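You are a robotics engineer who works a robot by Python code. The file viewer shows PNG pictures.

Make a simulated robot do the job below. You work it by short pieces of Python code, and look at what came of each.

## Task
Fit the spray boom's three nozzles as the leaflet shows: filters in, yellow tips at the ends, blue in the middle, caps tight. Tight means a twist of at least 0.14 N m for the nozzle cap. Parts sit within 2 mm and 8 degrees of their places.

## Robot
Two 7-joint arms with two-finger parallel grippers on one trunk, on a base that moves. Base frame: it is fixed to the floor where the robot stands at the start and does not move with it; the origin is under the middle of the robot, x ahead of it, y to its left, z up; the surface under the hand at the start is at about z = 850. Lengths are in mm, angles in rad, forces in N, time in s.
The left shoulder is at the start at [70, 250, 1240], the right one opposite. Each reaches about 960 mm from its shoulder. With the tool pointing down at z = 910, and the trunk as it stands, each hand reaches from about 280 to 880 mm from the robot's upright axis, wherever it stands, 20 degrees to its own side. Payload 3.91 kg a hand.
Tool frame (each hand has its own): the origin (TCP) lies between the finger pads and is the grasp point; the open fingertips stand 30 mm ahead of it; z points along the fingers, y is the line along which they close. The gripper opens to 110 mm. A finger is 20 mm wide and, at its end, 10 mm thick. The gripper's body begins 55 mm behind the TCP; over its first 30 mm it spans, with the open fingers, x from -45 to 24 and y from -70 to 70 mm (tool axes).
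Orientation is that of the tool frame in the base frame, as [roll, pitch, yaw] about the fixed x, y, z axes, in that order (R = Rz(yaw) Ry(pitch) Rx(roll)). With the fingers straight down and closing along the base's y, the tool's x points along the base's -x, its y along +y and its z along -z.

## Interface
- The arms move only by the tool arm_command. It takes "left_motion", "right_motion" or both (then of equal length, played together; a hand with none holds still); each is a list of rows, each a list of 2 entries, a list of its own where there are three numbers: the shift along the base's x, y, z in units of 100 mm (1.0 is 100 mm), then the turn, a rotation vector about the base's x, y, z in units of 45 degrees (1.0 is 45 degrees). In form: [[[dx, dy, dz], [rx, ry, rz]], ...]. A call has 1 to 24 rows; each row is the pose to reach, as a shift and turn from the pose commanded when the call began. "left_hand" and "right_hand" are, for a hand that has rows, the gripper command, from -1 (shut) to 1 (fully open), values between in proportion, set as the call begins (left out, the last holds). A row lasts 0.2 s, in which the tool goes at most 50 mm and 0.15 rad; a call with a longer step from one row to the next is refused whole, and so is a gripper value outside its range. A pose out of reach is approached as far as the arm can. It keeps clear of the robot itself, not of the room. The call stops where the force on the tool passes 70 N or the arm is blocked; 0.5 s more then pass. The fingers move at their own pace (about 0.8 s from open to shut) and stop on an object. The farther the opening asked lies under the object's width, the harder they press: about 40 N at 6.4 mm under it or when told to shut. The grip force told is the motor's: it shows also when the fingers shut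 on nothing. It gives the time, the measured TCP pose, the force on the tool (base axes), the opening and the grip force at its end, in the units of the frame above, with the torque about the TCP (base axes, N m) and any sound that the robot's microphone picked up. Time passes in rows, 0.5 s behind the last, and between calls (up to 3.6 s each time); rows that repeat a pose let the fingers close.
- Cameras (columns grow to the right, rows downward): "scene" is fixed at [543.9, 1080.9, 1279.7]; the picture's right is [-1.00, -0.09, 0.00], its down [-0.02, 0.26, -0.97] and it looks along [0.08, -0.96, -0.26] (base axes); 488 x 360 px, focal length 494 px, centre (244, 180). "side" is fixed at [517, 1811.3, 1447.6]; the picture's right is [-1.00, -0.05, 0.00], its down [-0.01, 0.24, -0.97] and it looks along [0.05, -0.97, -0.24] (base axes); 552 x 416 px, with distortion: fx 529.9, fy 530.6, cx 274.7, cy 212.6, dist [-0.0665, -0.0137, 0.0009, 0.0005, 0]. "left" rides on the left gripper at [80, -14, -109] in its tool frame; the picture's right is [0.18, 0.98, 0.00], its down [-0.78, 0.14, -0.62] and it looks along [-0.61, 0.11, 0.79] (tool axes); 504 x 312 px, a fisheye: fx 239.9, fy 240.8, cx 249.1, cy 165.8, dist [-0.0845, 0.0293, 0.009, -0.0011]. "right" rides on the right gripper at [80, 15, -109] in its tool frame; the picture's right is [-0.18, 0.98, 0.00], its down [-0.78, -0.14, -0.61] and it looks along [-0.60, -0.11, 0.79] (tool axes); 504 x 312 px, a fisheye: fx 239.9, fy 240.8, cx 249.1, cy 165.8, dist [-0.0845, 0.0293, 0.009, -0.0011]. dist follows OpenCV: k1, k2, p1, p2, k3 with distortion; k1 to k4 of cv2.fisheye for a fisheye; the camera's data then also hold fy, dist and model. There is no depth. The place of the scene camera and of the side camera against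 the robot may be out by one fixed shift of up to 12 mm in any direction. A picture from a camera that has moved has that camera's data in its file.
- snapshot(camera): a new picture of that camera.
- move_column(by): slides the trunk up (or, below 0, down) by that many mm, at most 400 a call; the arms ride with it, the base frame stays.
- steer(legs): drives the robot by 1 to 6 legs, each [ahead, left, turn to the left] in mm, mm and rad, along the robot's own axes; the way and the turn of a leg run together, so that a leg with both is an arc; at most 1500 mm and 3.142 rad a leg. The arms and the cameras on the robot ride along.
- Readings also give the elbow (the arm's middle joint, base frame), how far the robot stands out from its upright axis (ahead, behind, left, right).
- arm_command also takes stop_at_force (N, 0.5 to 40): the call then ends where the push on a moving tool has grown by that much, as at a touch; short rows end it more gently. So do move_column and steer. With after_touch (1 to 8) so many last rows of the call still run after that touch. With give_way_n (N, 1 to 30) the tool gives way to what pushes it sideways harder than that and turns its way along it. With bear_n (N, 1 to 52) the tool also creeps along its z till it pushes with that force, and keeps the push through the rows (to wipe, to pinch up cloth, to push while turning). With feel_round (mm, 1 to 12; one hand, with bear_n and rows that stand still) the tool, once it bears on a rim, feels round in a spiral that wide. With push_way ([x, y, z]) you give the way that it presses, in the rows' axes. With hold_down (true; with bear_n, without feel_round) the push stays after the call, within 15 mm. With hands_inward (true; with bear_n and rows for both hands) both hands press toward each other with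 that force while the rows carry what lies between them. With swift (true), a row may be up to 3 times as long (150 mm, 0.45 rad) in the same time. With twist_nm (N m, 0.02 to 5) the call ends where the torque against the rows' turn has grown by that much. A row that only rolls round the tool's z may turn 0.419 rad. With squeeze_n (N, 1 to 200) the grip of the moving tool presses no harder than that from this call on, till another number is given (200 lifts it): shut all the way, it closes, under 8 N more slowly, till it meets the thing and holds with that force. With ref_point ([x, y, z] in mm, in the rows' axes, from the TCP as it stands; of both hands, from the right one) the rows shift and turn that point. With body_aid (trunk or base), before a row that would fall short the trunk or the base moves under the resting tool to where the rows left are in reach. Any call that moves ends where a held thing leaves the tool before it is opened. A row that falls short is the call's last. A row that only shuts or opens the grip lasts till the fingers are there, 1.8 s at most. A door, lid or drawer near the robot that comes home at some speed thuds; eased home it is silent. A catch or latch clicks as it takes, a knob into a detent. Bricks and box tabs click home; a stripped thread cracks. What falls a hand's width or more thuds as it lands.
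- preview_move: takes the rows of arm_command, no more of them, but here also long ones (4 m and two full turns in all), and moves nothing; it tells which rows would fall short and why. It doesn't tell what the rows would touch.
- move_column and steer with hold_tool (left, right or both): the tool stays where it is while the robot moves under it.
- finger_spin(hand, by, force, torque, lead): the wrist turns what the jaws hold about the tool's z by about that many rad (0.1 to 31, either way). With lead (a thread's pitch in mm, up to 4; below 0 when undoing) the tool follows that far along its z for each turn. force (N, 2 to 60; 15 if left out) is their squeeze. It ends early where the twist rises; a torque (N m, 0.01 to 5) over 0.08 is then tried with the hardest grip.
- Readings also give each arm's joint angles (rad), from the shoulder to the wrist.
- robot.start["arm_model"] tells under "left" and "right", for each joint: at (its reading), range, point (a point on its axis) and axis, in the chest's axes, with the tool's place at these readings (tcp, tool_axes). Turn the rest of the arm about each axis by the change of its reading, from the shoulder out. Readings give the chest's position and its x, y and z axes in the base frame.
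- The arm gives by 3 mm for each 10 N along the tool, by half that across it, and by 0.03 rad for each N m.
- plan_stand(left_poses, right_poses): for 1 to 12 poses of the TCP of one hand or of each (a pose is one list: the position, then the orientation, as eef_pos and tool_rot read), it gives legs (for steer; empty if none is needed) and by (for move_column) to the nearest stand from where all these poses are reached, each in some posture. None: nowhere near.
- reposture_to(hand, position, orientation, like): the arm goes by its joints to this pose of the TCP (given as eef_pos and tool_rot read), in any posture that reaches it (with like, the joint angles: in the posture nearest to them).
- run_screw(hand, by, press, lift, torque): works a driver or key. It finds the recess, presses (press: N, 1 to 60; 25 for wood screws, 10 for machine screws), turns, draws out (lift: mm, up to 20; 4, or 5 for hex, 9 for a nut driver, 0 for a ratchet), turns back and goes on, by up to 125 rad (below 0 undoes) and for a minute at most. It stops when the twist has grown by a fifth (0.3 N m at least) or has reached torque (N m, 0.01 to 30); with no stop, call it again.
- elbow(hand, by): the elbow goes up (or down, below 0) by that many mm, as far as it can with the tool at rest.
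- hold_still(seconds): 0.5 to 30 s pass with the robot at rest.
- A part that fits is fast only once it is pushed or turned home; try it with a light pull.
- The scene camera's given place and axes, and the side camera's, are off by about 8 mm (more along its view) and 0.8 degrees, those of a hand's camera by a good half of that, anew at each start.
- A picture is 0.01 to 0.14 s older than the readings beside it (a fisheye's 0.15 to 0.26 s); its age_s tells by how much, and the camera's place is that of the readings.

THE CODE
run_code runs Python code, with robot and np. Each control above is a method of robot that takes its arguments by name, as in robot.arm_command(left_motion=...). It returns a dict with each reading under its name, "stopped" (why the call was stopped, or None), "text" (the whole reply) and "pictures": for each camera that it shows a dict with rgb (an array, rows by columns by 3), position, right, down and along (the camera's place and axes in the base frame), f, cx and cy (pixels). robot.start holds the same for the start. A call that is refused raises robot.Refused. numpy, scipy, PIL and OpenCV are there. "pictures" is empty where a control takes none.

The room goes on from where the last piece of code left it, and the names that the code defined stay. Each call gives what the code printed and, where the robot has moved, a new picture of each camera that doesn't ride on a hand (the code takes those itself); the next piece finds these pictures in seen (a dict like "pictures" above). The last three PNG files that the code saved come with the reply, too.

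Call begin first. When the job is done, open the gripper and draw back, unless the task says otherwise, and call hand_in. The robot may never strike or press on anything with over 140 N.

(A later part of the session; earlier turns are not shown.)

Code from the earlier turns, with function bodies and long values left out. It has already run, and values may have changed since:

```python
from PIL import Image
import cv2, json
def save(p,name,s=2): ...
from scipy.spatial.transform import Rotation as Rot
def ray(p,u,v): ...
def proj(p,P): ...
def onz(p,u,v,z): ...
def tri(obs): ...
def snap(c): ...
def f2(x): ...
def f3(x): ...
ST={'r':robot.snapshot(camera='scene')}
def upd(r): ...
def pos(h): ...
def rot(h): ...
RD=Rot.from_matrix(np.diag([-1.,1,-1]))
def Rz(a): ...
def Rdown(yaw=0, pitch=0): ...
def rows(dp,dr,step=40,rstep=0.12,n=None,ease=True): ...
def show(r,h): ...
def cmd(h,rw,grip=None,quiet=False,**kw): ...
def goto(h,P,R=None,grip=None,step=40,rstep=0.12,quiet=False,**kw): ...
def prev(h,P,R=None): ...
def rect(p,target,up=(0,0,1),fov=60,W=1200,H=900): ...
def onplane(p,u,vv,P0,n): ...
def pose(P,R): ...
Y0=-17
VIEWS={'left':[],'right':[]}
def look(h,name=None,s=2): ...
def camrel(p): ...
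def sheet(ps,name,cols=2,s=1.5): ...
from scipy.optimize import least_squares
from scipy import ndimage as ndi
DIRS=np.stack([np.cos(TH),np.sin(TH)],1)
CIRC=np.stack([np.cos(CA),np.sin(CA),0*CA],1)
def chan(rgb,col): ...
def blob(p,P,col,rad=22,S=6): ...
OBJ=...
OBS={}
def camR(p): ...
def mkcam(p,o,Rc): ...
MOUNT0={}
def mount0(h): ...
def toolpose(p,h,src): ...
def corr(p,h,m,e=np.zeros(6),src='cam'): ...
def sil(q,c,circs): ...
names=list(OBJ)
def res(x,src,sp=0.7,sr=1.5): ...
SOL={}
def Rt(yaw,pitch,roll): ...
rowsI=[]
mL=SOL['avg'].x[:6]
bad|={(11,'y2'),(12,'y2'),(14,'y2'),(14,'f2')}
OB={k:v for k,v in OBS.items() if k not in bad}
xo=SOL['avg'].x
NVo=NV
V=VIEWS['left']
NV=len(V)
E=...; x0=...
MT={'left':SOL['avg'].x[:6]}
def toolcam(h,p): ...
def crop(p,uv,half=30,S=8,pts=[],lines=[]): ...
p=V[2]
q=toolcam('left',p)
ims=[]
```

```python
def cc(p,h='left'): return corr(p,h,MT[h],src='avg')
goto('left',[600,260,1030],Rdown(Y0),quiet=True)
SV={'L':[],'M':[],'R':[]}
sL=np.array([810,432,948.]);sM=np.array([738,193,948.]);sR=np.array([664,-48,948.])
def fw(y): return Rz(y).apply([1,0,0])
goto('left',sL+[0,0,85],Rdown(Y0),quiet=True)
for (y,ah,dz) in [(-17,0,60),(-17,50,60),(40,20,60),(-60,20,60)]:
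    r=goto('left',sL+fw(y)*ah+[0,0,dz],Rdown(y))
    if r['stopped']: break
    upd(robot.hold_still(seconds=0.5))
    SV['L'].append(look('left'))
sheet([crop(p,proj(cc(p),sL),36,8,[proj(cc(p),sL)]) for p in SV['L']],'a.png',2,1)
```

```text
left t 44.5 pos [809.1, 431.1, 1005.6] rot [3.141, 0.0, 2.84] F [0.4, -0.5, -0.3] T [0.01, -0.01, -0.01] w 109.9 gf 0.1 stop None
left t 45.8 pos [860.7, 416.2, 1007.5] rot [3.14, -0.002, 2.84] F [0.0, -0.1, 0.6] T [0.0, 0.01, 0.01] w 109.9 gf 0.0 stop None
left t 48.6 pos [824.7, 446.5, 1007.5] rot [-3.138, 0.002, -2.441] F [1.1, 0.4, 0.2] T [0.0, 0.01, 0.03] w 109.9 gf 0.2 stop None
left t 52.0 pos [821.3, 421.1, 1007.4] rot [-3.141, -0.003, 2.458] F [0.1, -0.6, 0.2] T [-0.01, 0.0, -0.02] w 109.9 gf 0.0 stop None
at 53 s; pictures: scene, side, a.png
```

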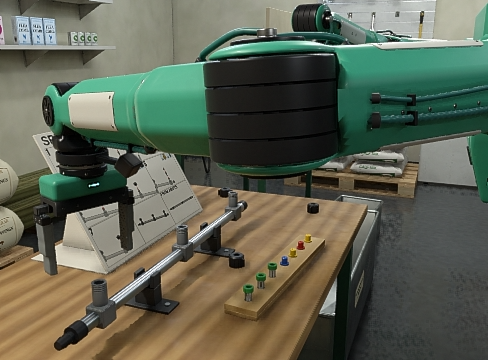

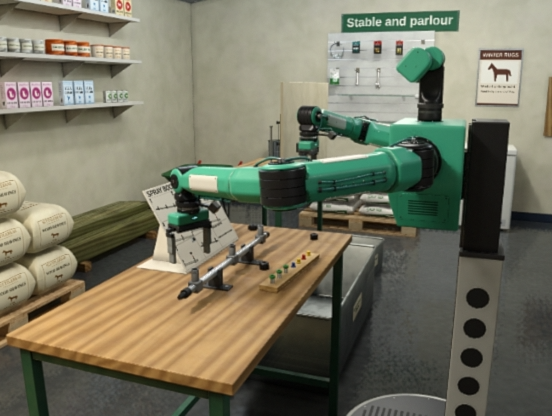

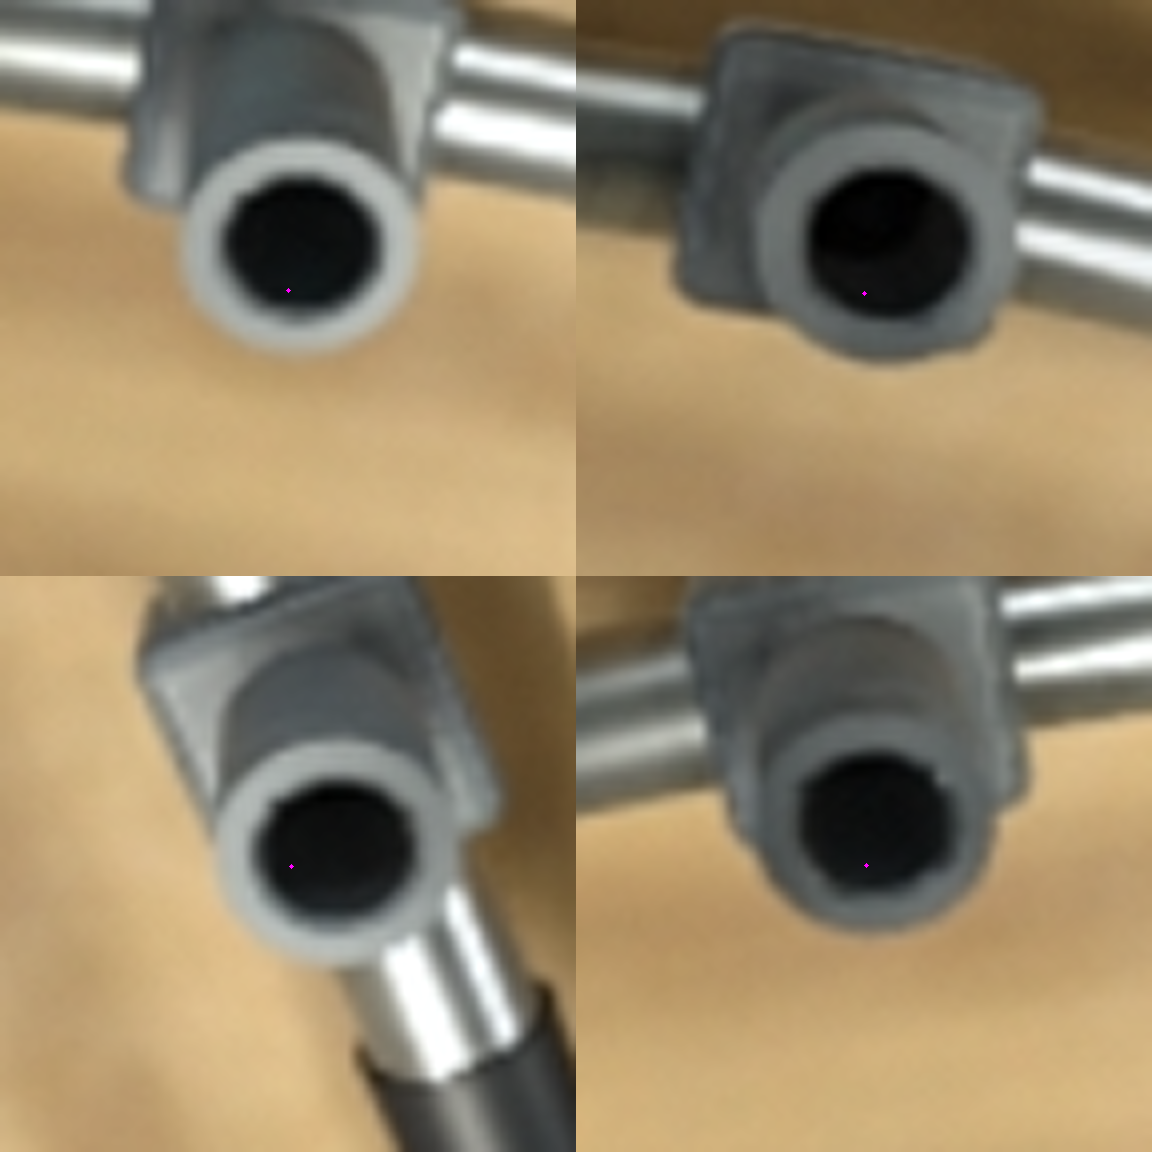

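```python
goto('right',[400,-300,1150],Rdown(Y0))
goto('left',sL+[0,0,85],Rdown(Y0),quiet=True)
for key,s in (('M',sM),('R',sR)):
    goto('left',s+[0,0,85],Rdown(Y0),quiet=True)
    for (y,ah,dz) in [(-17,0,55),(-17,45,55),(30,15,55),(-60,15,55)]:
        r=goto('left',s+fw(y)*ah+[0,0,dz],Rdown(y))
        if r['stopped']: raise SystemExit
        upd(robot.hold_still(seconds=0.5))
        SV[key].append(look('left'))
    goto('left',s+[0,0,85],Rdown(Y0),quiet=True)
def edgepts(q,c,rmin,rmax,sign=1,ch=None,n=36):
    img=q['rgb'].astype(np.float32).mean(2) if ch is None else ch
    rs=np.arange(rmin,rmax,0.1);out=[];st=[]
    for a in np.linspace(0,2*np.pi,n,endpoint=False):
        P=np.asarray(c)+rs[:,None]*[np.cos(a),np.sin(a),0]
        uv=proj(q,P);pr=ndi.map_coordinates(img,[uv[:,1],uv[:,0]],order=3,mode='nearest')
        g=ndi.gaussian_filter1d(pr,3,order=1,mode='nearest')*sign;k=np.argmax(g)
        out.append(uv[k]);st.append(g[k])
    return np.array(out),np.array(st)
def circfit(q,uv,z):
    P=np.array([onz(q,u,v,z) for u,v in uv])[:,:2];c=P.mean(0)
    s=least_squares(lambda x:np.hypot(*(P-x[:2]).T)-x[2],[*c,6],loss='soft_l1',f_scale=0.15)
    return np.array([*s.x[:2],z]),s.x[2],np.abs(s.fun).mean()
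def darkc(q,c,R=9,r=5):
    g=np.arange(-R-r,R+r+.1,0.5);X,Y=np.meshgrid(g,g);uv=proj(q,np.stack([c[0]+X,c[1]+Y,0*X+c[2]],-1))
    im=ndi.map_coordinates(q['rgb'].astype(float).mean(2),[uv[...,1],uv[...,0]],order=1,mode='nearest')
    k=np.arange(-r,r+.1,0.5);K=(np.hypot(*np.meshgrid(k,k))<=r).astype(float)
    f=ndi.convolve(im,K);f[np.hypot(X,Y)>R]=1e9;i=np.unravel_index(f.argmin(),f.shape)
    return np.array([c[0]+X[i],c[1]+Y[i],c[2]])
def hole(q,c,r0=6.5,R=9):
    c=darkc(q,c,R,r0-1)
    for it in range(2):
        uv,_=edgepts(q,c,r0-2.5,r0+2.3);c,r,e=circfit(q,uv,c[2])
    return c,r,e,uv
SOCK={}
for key,s in (('L',sL),('M',sM),('R',sR)):
    s=s.copy()
    for it in range(2):
        obs=[];rr=[]
        for p in SV[key]:
            q=cc(p);c,r,e,uv=hole(q,s);obs.append((q,*proj(q,c)));rr.append((*c[:2],r,e))
        s,er=tri(obs)
    print(key,s,er);print(np.array(rr));SOCK[key]=s
print(np.linalg.norm(SOCK['L']-SOCK['M']),np.linalg.norm(SOCK['R']-SOCK['M']))
```

```text
right t 54.3 pos [400.3, -299.0, 1150.7] rot [-3.142, -0.006, 2.844] F [0.2, 0.0, 0.5] T [0.02, 0.02, 0.0] w 110.0 gf 0.1 stop None
left t 59.4 pos [738.2, 195.1, 1004.1] rot [-3.138, 0.008, 2.844] F [0.5, -0.4, -0.2] T [0.01, -0.02, 0.04] w 109.9 gf 0.0 stop None
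left t 60.8 pos [780.4, 181.1, 1002.5] rot [3.14, -0.001, 2.845] F [-0.4, 0.1, 0.1] T [0.01, 0.02, 0.01] w 109.9 gf 0.0 stop None
left t 63.8 pos [749.2, 200.6, 1001.1] rot [3.14, 0.003, -2.615] F [0.2, -0.2, -0.3] T [-0.01, -0.02, 0.0] w 109.9 gf 0.0 stop None
left t 67.5 pos [744.4, 177.9, 1002.9] rot [-3.14, -0.003, 2.087] F [-0.3, 0.1, 0.4] T [-0.02, 0.04, 0.0] w 109.9 gf 0.0 stop None
left t 73.6 pos [666.1, -49.7, 1002.4] rot [-3.137, 0.002, 2.85] F [0.6, 0.9, -0.2] T [0.0, -0.02, -0.02] w 109.9 gf 0.0 stop None
left t 75.0 pos [707.5, -62.2, 1005.6] rot [-3.138, -0.003, 2.841] F [0.3, 0.1, -0.1] T [-0.01, -0.02, -0.02] w 109.9 gf 0.0 stop None
left t 77.2 pos [675.8, -40.7, 1002.2] rot [3.14, 0.002, -2.614] F [0.6, 0.4, 0.2] T [-0.01, -0.01, 0.02] w 109.9 gf 0.1 stop None
left t 81.0 pos [670.1, -60.9, 1003.9] rot [-3.141, -0.009, 2.092] F [0.2, -1.0, 0.2] T [-0.01, -0.01, -0.02] w 109.9 gf 0.0 stop None
L [806.46 434.19 946.36] [0.4, 0.6, 0.2, 0.7]
[[806.29 433.82   7.27   0.21]
 [805.96 434.5    6.94   0.09]
 [806.43 433.94   7.16   0.24]
 [807.15 434.43   7.04   0.23]]
M [733.39 194.91 949.14] [0.8, 0.3, 0.4, 0.6]
[[733.44 195.75   7.15   0.18]
 [733.62 195.07   6.98   0.19]
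 [733.29 194.45   7.29   0.24]
 [733.24 194.3    6.91   0.13]]
R [661.57 -44.76 948.94] [0.2, 0.2, 0.1, 0.2]
[[661.64 -44.92   7.28   0.18]
 [661.54 -44.92   6.9    0.13]
 [661.54 -44.6    7.38   0.24]
 [661.56 -44.56   6.86   0.12]]
250.1943647437787 250.20155079883514
at 83 s; pictures: scene, side
```

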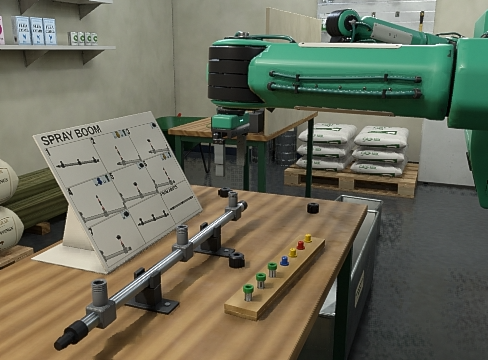

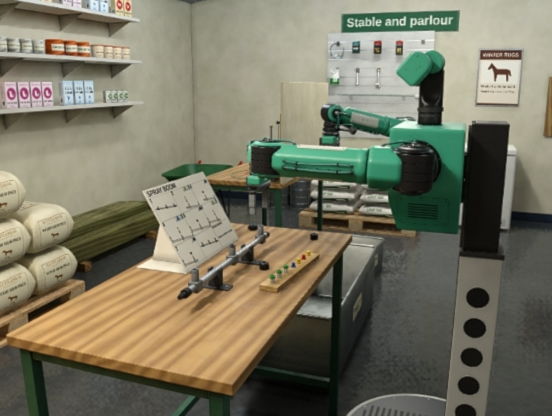

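```python
for k in SOCK: SOCK[k][2]=948.0
xy=SOL['avg'].x[6+6*NV:][:14].reshape(7,2)
PART={k:np.array([*xy[i],890.7 if k[0]=='f' else 880.5]) for i,k in enumerate(names)}
def G(w): return float(np.clip(w/55-1,-1,1))
def tp(p,h='left'): return toolpose(p,h,'avg')
def shift(h,d,dr=(0,0,0),n=None,grip=None,step=25,hold=0,**kw):
    rw=rows(d,dr,step,0.12,n);rw+= [rw[-1]]*hold
    return cmd(h,rw,grip,**kw)
def fitpart(p,P,kind,col,h='left',dirs=None):
    q=cc(p,h);circs=[(9.12,0),(9.12,-8.4)] if kind=='f' else [(6.03,0),(8.9,-11.3),(8.9,-13.3)]
    b=blob(q,np.asarray(P)-[0,0,5],col,rad=28)
    bias=-0.37 if kind=='f' else (-0.15 if col=='b' else -0.46)
    s=least_squares(lambda x:sil(q,[x[0],x[1],P[2]],circs)+bias-b[0],P[:2],loss='soft_l1',f_scale=0.4)
    c=np.array([*s.x,P[2]])
    return c,np.abs(s.fun).mean(),[proj(q,CIRC*r+c+[0,0,dz]) for r,dz in circs]
goto('left',PART['f1']+[0,0,140],Rdown(Y0),grip=G(32),quiet=True)
goto('left',PART['f1']+[0,0,42],Rdown(Y0),step=25)
upd(robot.hold_still(seconds=0.5))
p=look('left','b.png');c,e,ls=fitpart(p,PART['f1'],'f','g');print(c,e,tp(p)[0],c-tp(p)[0])
sheet([crop(p,proj(cc(p),c),50,8,[],ls)],'a.png',1,1)
```

```text
left t 87.2 pos [596.2, 315.3, 933.2] rot [-3.136, 0.001, 2.845] F [0.4, 0.2, 0.1] T [-0.02, -0.01, -0.01] w 31.8 gf 0.0 stop None
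[598.1  314.92 890.7 ] 0.33704891746346355 [595.95 314.55 933.39] [  2.14   0.37 -42.69]
at 88 s; pictures: scene, side, b.png, a.png
```

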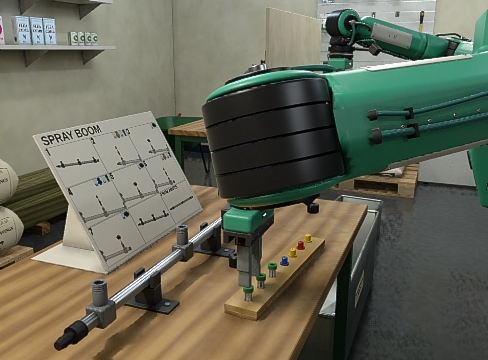

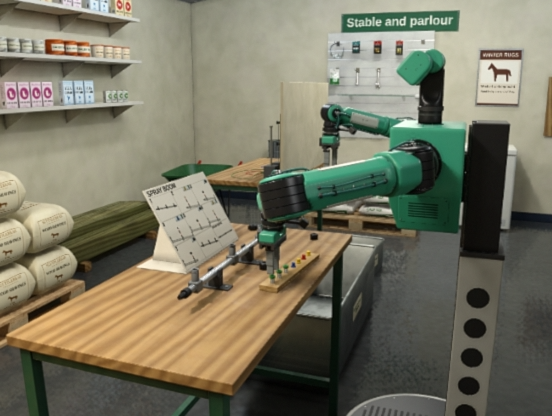

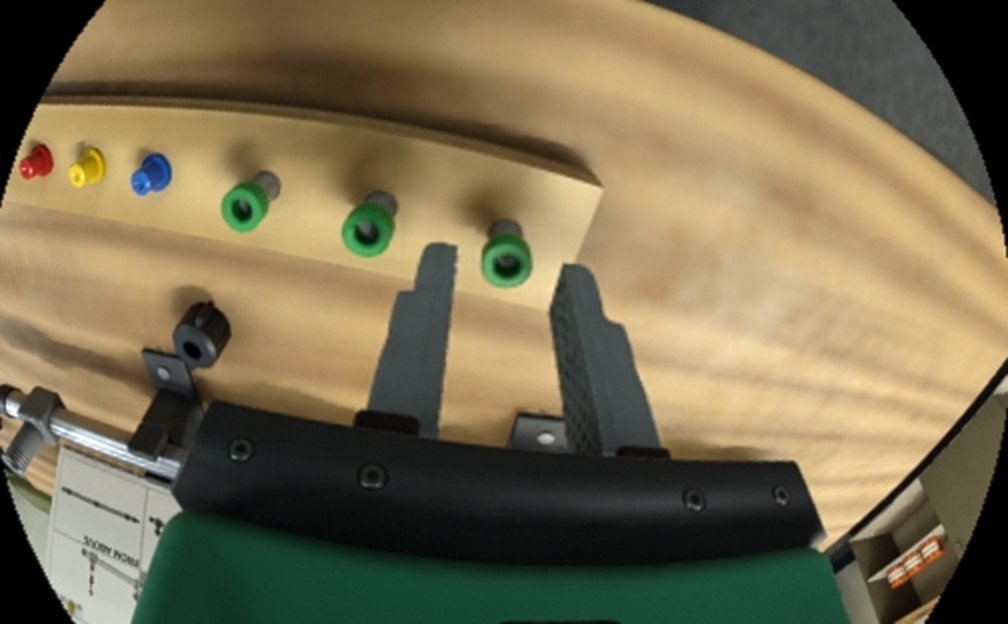

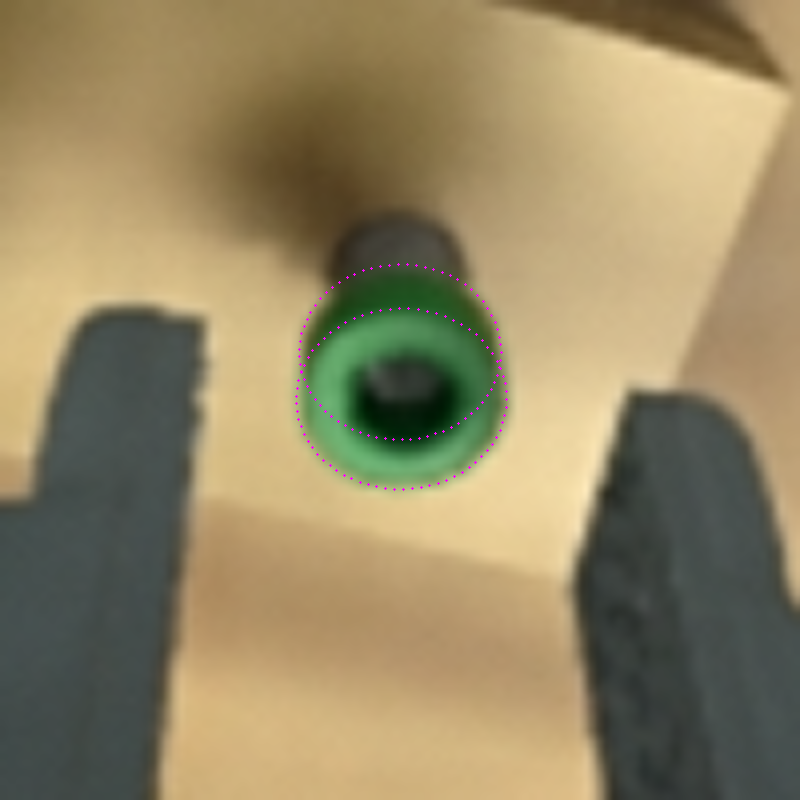

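```python
shift('left',[1.8,0.4,-19.3],n=3,stop_at_force=5)
upd(robot.hold_still(seconds=0.5))
p=look('left');c,e,ls=fitpart(p,PART['f1'],'f','g');print(c,e,tp(p)[0],tp(p)[1].inv().apply(c-tp(p)[0]))
def fcorners(p,h='left'):
    w=p['w']/2;return list(proj(toolcam(h,p),np.array([[10,w,30],[-10,w,30],[10,-w,30],[-10,-w,30]])))
sheet([crop(p,proj(cc(p),c),50,8,fcorners(p),ls)],'a.png',1,1)
S=snap('scene');sheet([crop(S,(250,285),40,10)],'b.png',1,1)
```

```text
left t 88.9 pos [597.1, 314.6, 914.1] rot [-3.135, 0.002, 2.844] F [-0.2, 0.7, -0.3] T [-0.02, 0.03, 0.02] w 31.8 gf 0.0 stop None
[596.77 314.61 890.7 ] 1.8509062591809669 [597.2  314.07 913.6 ] [ 0.62  0.55 22.9 ]
at 89 s; pictures: scene, side, a.png, b.png
```

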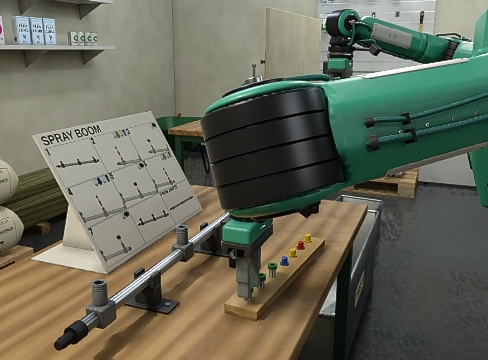

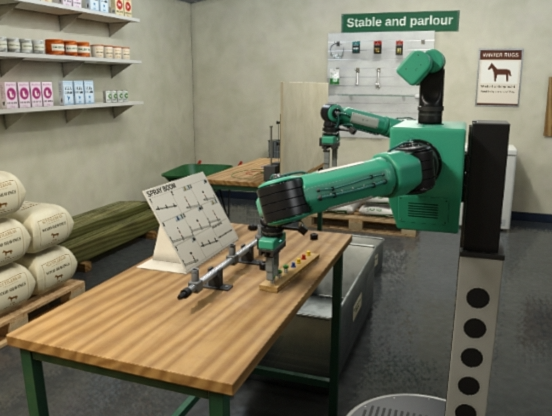

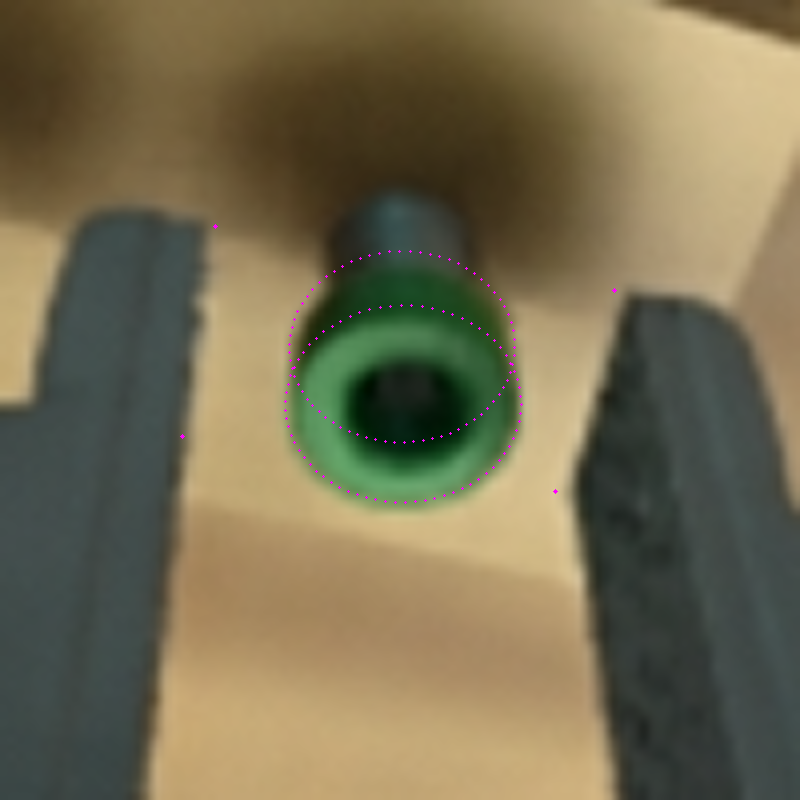

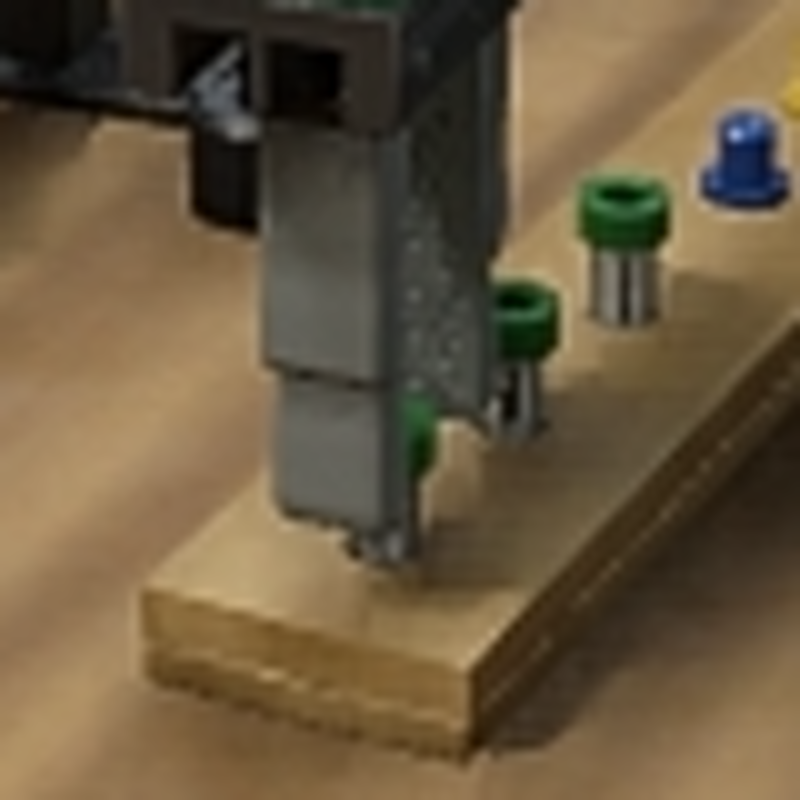

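```python
Z=[[0,0,0],[0,0,0]]
r=cmd('left',[Z]*7,grip=-1,squeeze_n=15)
p=look('left');im1=crop(p,(255,150),50,6,fcorners(p))
r=shift('left',[0,0,25],n=8,stop_at_force=8)
if not r['stopped']: r=shift('left',[0,0,35],n=3)
upd(robot.hold_still(seconds=0.5))
p=look('left');pF=p
S=snap('scene')
sheet([im1,crop(p,(255,150),50,6,fcorners(p))],'a.png',2,1);sheet([crop(S,(250,260),45,10)],'b.png',1,1)
```

```text
left t 92.6 pos [597.3, 314.2, 914.4] rot [-3.137, 0.002, 2.847] F [0.3, -0.7, 1.2] T [-0.01, -0.03, -0.01] w 17.1 gf 11.6 stop None
left t 95.2 pos [598.6, 314.6, 939.6] rot [3.141, 0.0, 2.847] F [0.3, 0.1, 0.3] T [0.02, 0.02, 0.02] w 17.1 gf 11.9 stop None
left t 96.3 pos [598.6, 312.6, 974.7] rot [-3.141, 0.0, 2.844] F [0.3, -1.1, 0.9] T [0.0, 0.02, 0.04] w 17.1 gf 11.9 stop None
at 97 s; pictures: scene, side, a.png, b.png
```

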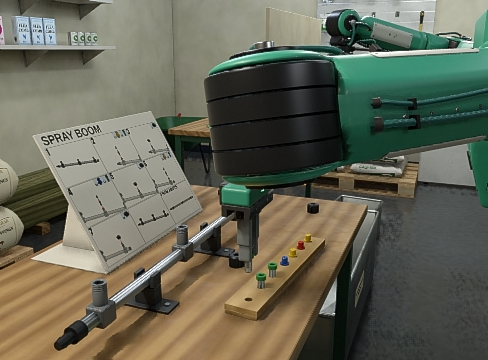

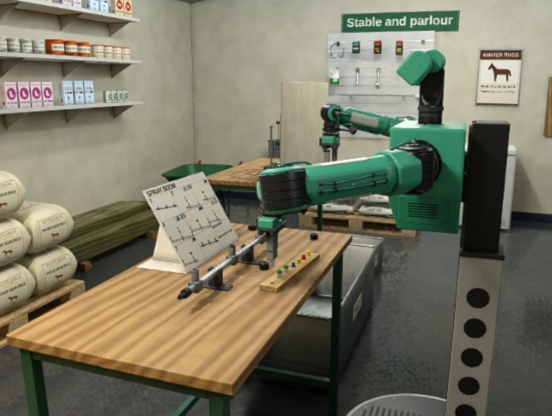

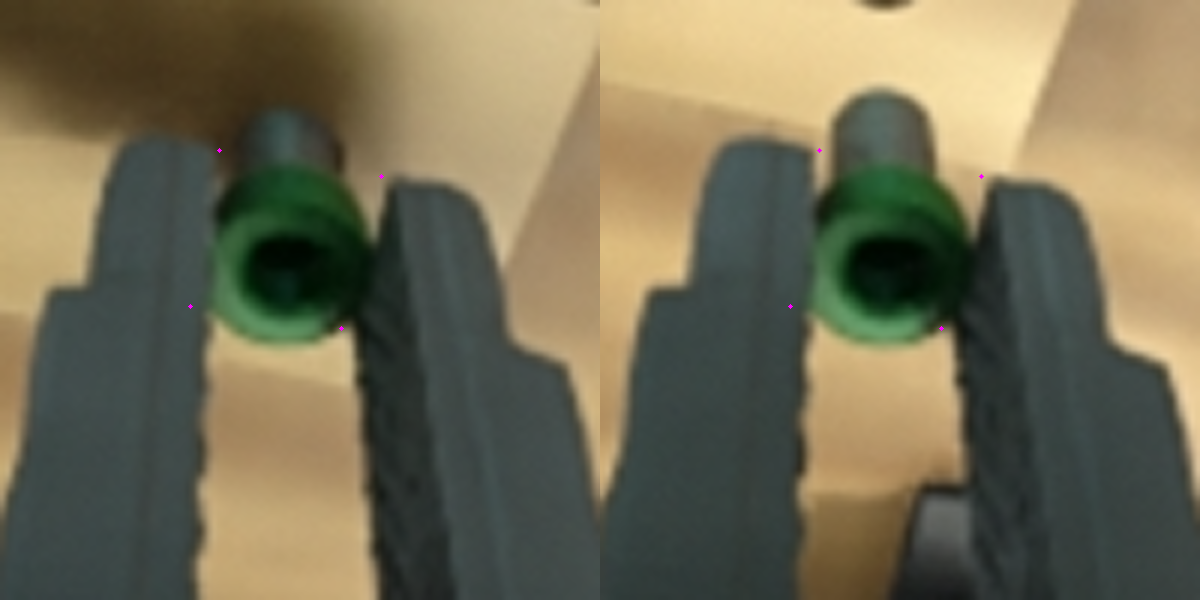

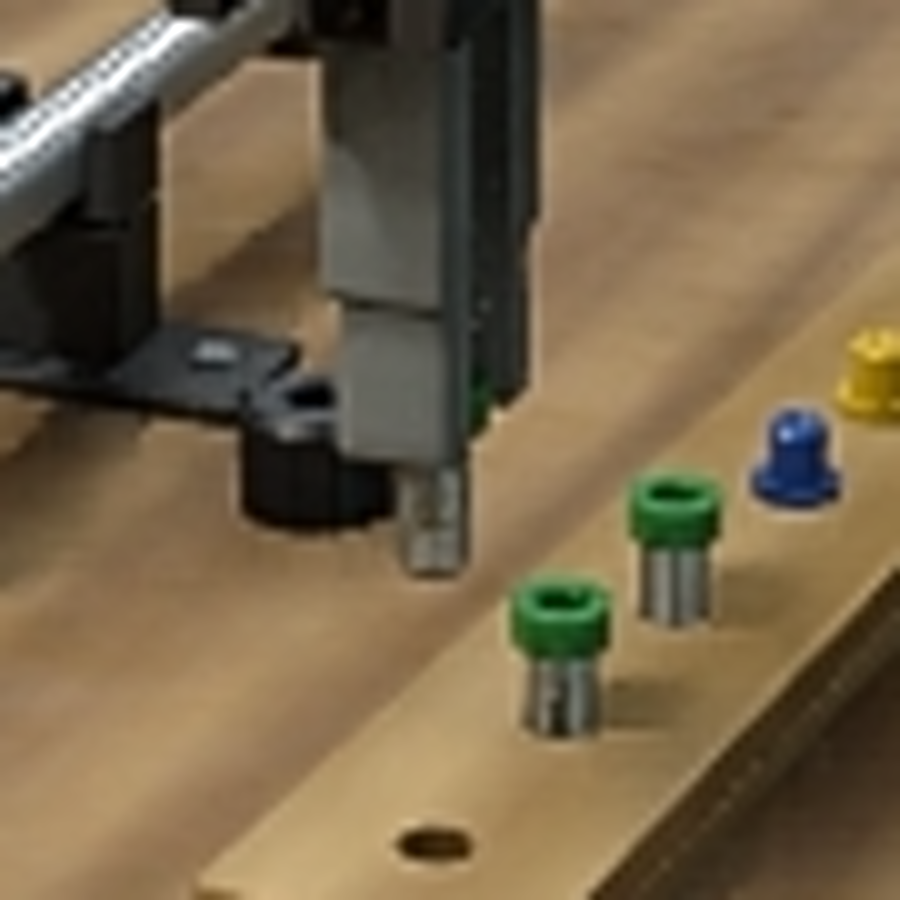

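```python
def tcirc(p,c,r,h='left'): return proj(toolcam(h,p),CIRC*r+c)
def fitarc(q,c,r,sign,angs,ch=None,w=2.0,fitr=False):
    c=np.array(c,float)
    for it in range(2):
        uv,st=edgepts(q,c,r-w,r+w,sign,ch,n=72);A=np.arange(72)*5
        sel=np.zeros(72,bool)
        for a0,a1 in angs: sel|=((A-a0)%360<=(a1-a0))
        P=np.array([onz(q,u,v,c[2]) for u,v in uv[sel]])[:,:2]
        s=least_squares(lambda x:np.append(np.hypot(*(P-x[:2]).T)-x[2],(x[2]-r)*(0.3 if fitr else 30)),[*c[:2],r],loss='soft_l1',f_scale=0.15)
        c[:2]=s.x[:2]
    return c,s.x[2],np.abs(s.fun).mean()
q=toolcam('left',pF)
print('collar top',fitarc(q,[0,0.5,23],9,-1,[(95,265)],ch=pF['rgb'][...,1].astype(float)-pF['rgb'][...,0],fitr=True))
for z in (52,54,56): print('mesh end',fitarc(q,[0,0.5,z],6.2,1,[(-90,90)],fitr=True))
goto('left',pos('left')*[1,1,0]+[0,0,1040],Rdown(Y0),quiet=True)
goto('left',SOCK['L']+[0,0,92],Rdown(Y0),quiet=True)
goto('left',SOCK['L']+[0,0,68],Rdown(Y0),step=15)
upd(robot.hold_still(seconds=0.5))
p=look('left');S=snap('scene')
sheet([crop(p,(255,135),50,8,[],[tcirc(p,[0,0.5,23],9),tcirc(p,[0,0.5,55],6.2),proj(cc(p),CIRC*7+SOCK['L']),proj(cc(p),CIRC*11+SOCK['L'])]),crop(S,(99,270),40,10)],'a.png',2,1)
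```

```text
collar top (array([-0.63,  0.38, 23.  ]), np.float64(7.906823324234238), np.float64(0.13405134466295673))
mesh end (array([ 1.16,  0.  , 52.  ]), np.float64(6.2553043273780755), np.float64(0.10418378660947003))
mesh end (array([ 0.17,  0.21, 54.  ]), np.float64(6.288032441738939), np.float64(0.10810945431088358))
mesh end (array([-0.91,  0.42, 56.  ]), np.float64(6.390223947079471), np.float64(0.10655615549002452))
left t 100.4 pos [805.1, 431.0, 1013.0] rot [3.137, 0.004, 2.843] F [0.8, 0.3, 0.3] T [-0.04, -0.01, -0.03] w 17.1 gf 12.2 stop None
at 101 s; pictures: scene, side, a.png
```

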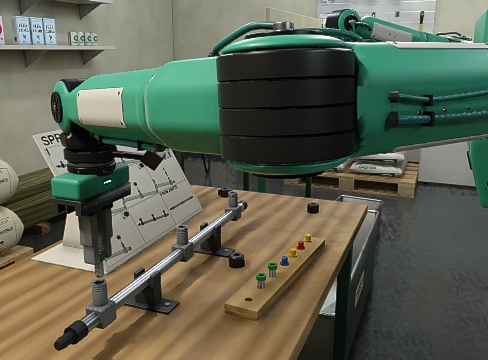

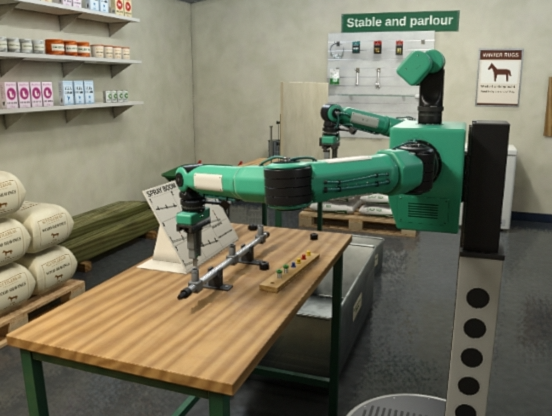

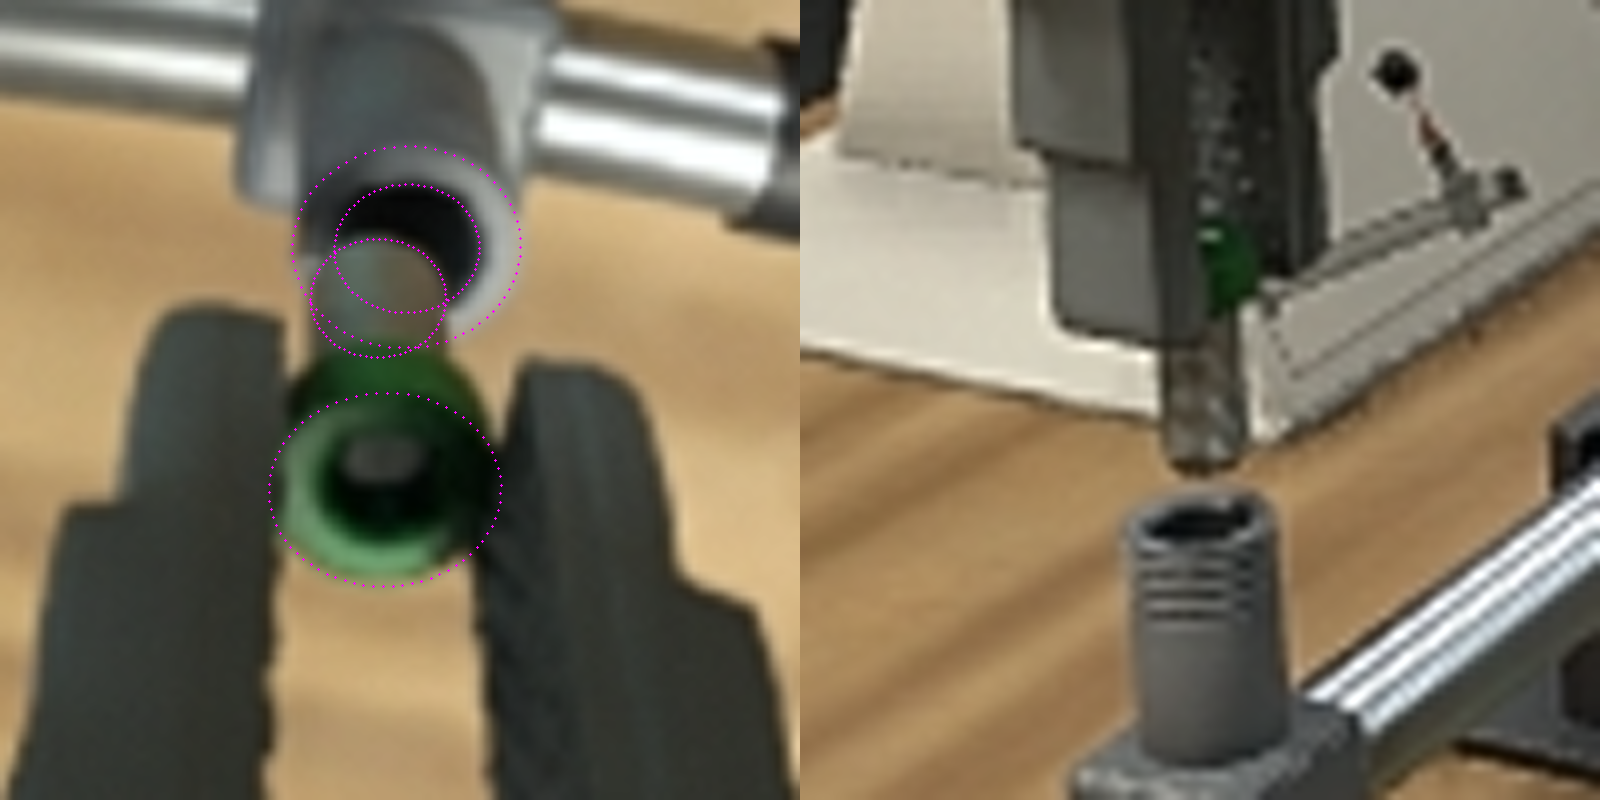

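```python
def sockrel(p,key,h='left',z=None,r=7.1,angs=[(-75,75)],guess=None):
    P,Rr=tp(p,h);s=SOCK[key].copy()
    if z is not None: s[2]=z
    c=Rr.inv().apply(s-P) if guess is None else guess
    ch=np.log(p['rgb'].astype(float).mean(2)+15)
    c2,rr,e=fitarc(toolcam(h,p),c,r,1,angs,ch=ch,w=2.2)
    return c2,c,e
c2,c,e=sockrel(p,'L');print(c2,c,e)
mesh=np.array([0.1,0.3,54.3])
d=tp(p)[1].apply((c2-mesh)*[1,1,0]);print(d)
shift('left',[d[0],d[1],-5],n=2,hold=2)
p=look('left');S=snap('scene')
c2,c,e=sockrel(p,'L');print(c2,c,e)
sheet([crop(p,(255,135),50,8,[],[tcirc(p,mesh,6.3),tcirc(p,c2,7.1),tcirc(p,c2,11)]),crop(S,(99,275),25,16)],'a.png',2,1)
```

```text
[ 0.34  3.17 65.42] [ 0.46  3.38 65.42] 0.19252171017978156
[0.61 2.81 0.01]
left t 102.8 pos [805.5, 431.8, 1008.2] rot [-3.138, 0.002, 2.844] F [0.4, -0.4, 0.2] T [0.01, 0.02, 0.0] w 17.1 gf 12.2 stop None
[ 0.43  1.58 60.71] [ 0.13  2.69 60.71] 0.20469209182424591
at 103 s; pictures: scene, side, a.png
```

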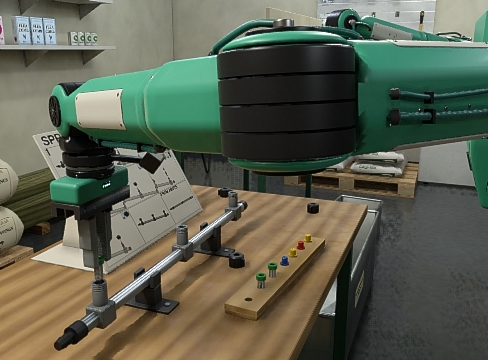

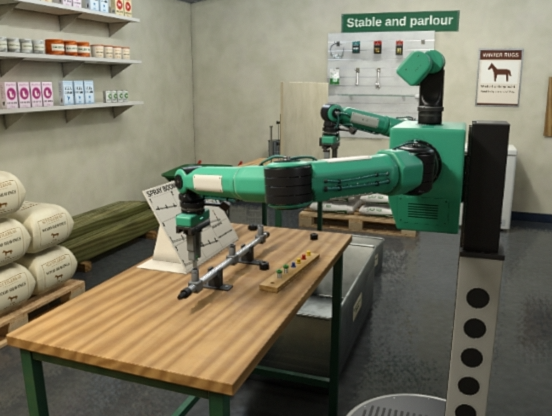

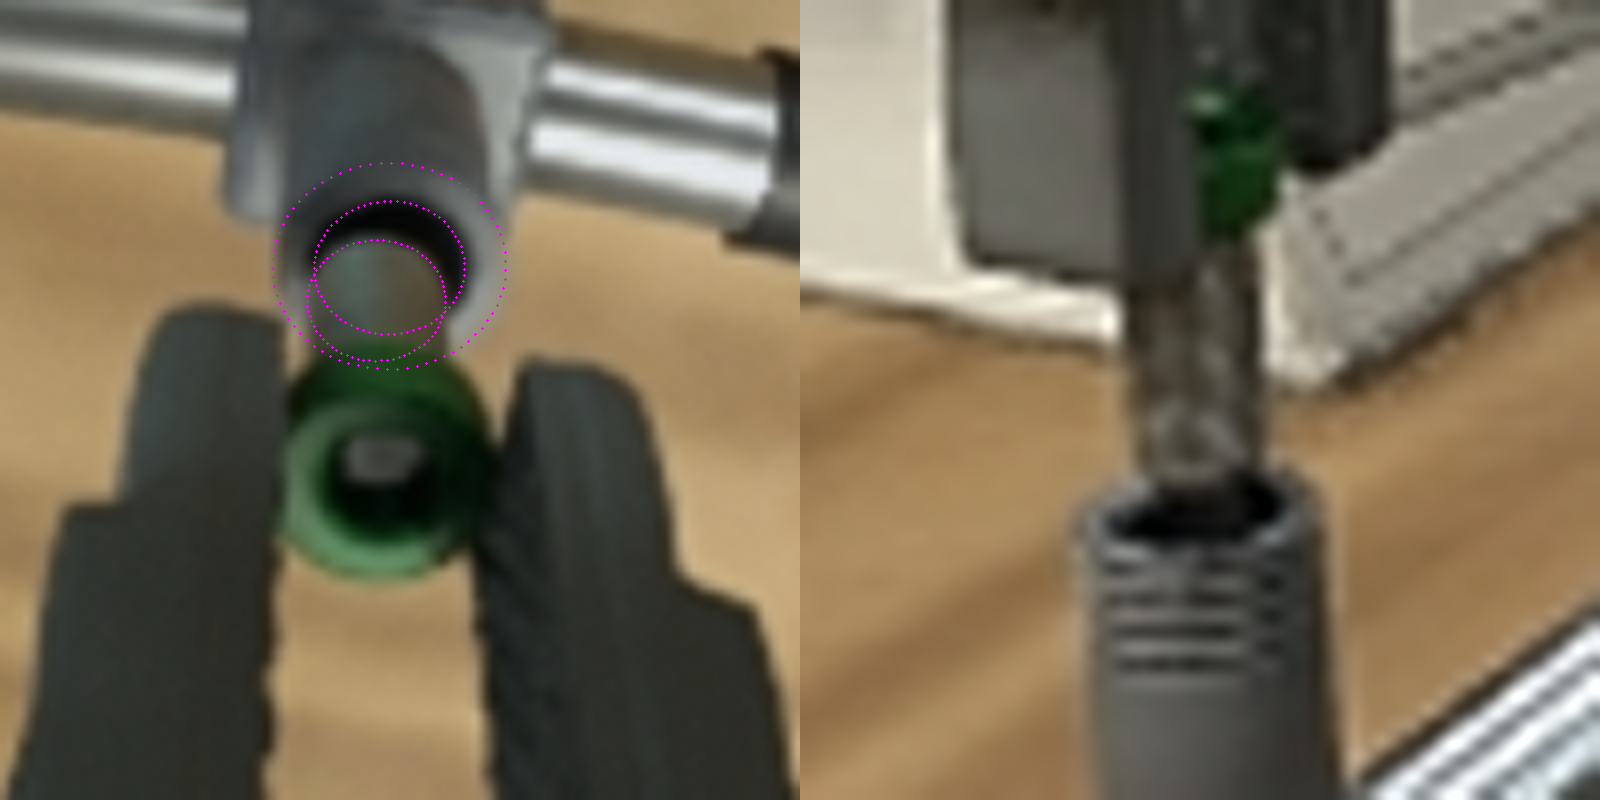

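```python
def align(key,ref,h='left',dz=0,tol=0.35,it=4,**kw):
    for i in range(it):
        p=look(h);c2,c,e=sockrel(p,key,h,**kw)
        d=tp(p,h)[1].apply((c2-ref)*[1,1,0]);print('off',c2,'pred',c,round(e,2),'d',d[:2])
        if np.hypot(*d[:2])<tol and dz==0: break
        shift(h,[d[0],d[1],dz],n=1,hold=3,quiet=True);dz=0
    return p,c2
p,c2=align('L',mesh,dz=-3)
S=snap('scene');show(ST['r'],'left')
sheet([crop(p,(255,135),50,8,[],[tcirc(p,mesh,6.3),tcirc(p,c2,7.1),tcirc(p,c2,11)]),crop(S,(99,275),25,16)],'a.png',2,1)
```

```text
off [ 0.42  1.66 60.71] pred [ 0.13  2.69 60.71] 0.2 d [0.1  1.39]
off [ 0.12  0.38 57.62] pred [-0.5   1.1  57.62] 0.16 d [0.01 0.09]
left t 104.3 pos [805.5, 433.2, 1005.4] rot [3.138, 0.003, 2.84] F [-1.0, -0.2, -0.6] T [-0.04, 0.0, 0.01] w 17.1 gf 11.3 stop None
at 104 s; pictures: scene, side, a.png
```

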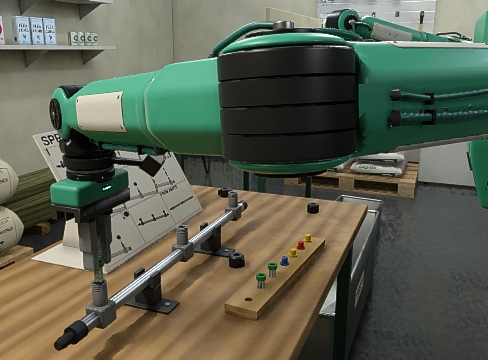

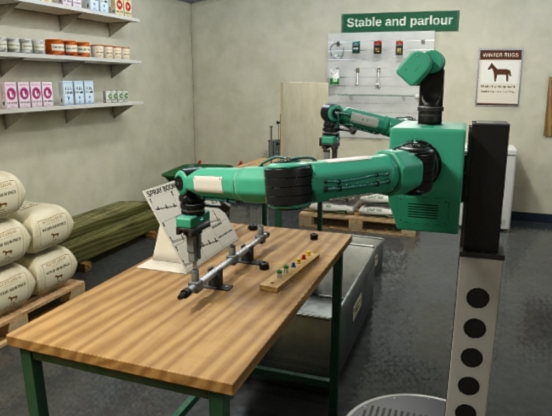

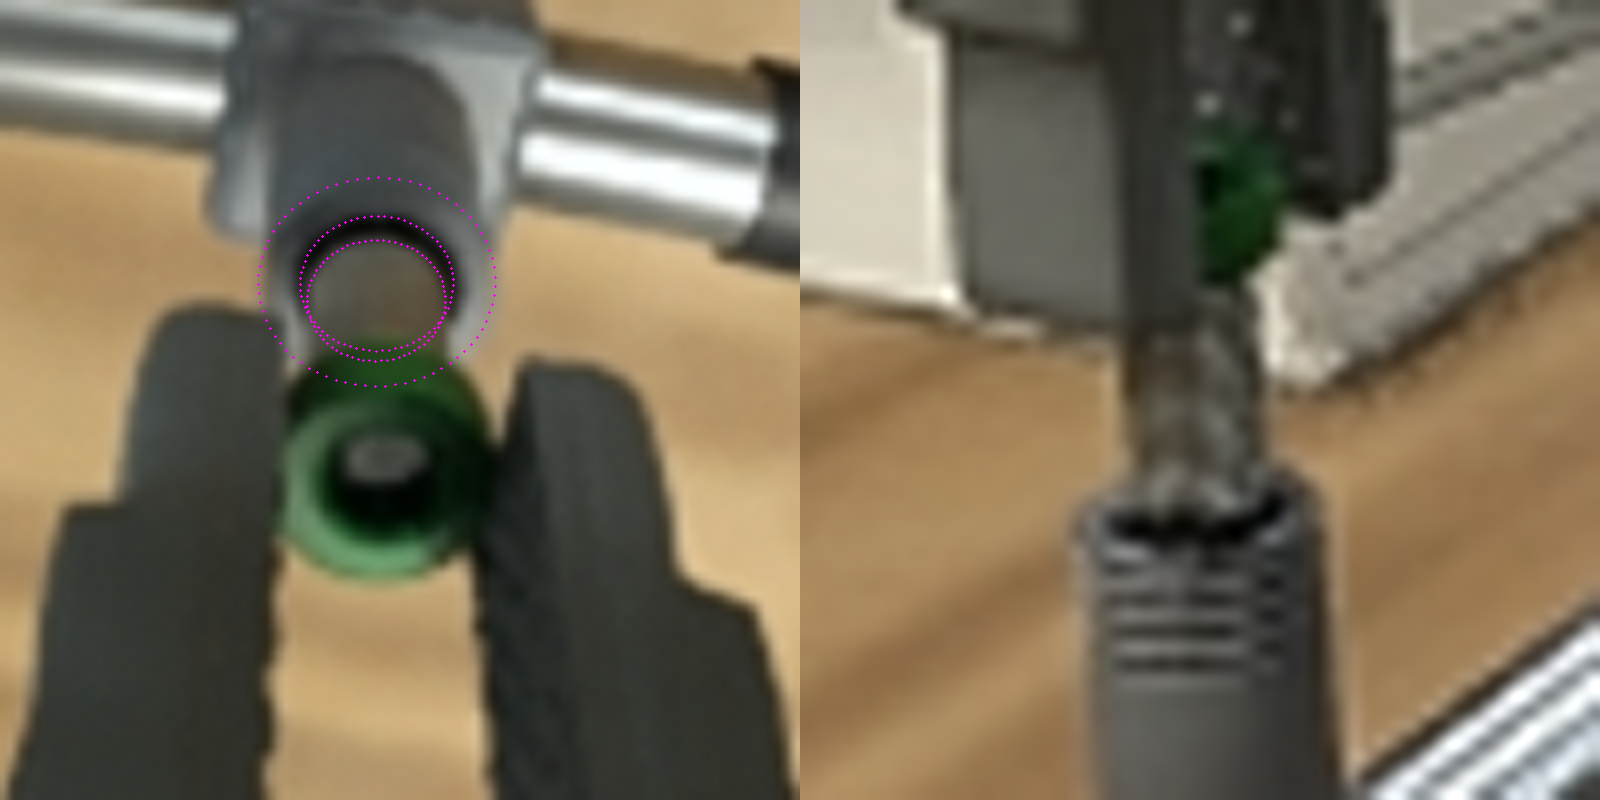

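```python
r=shift('left',[0,0,-10],n=10,stop_at_force=3)
if not r['stopped']:
    r=shift('left',[0,0,-20],n=20,stop_at_force=3)
r=upd(robot.hold_still(seconds=0.5));show(r,'left')
p=look('left');S=snap('scene')
sheet([crop(p,(255,135),50,8),crop(S,(99,280),25,16)],'a.png',2,1)
```

```text
left t 106.9 pos [806.2, 433.8, 995.7] rot [-3.141, 0.0, 2.84] F [-0.4, -0.5, -0.3] T [0.01, -0.03, 0.02] w 17.1 gf 12.0 stop None
left t 111.0 pos [806.7, 433.1, 979.9] rot [3.139, 0.005, 2.844] F [0.2, 0.2, -0.4] T [0.04, 0.0, 0.03] w 17.1 gf 12.0 stop stopped in row 18 (left hand): the force on the tool changed by as much as was asked; the commanded pose now lies on the row's line, as far along as the tool got
left t 111.5 pos [806.7, 433.1, 979.9] rot [3.139, 0.005, 2.844] F [-0.3, -0.2, -0.7] T [-0.01, 0.01, -0.01] w 17.1 gf 12.2 stop None
at 111 s; pictures: scene, side, a.png
```

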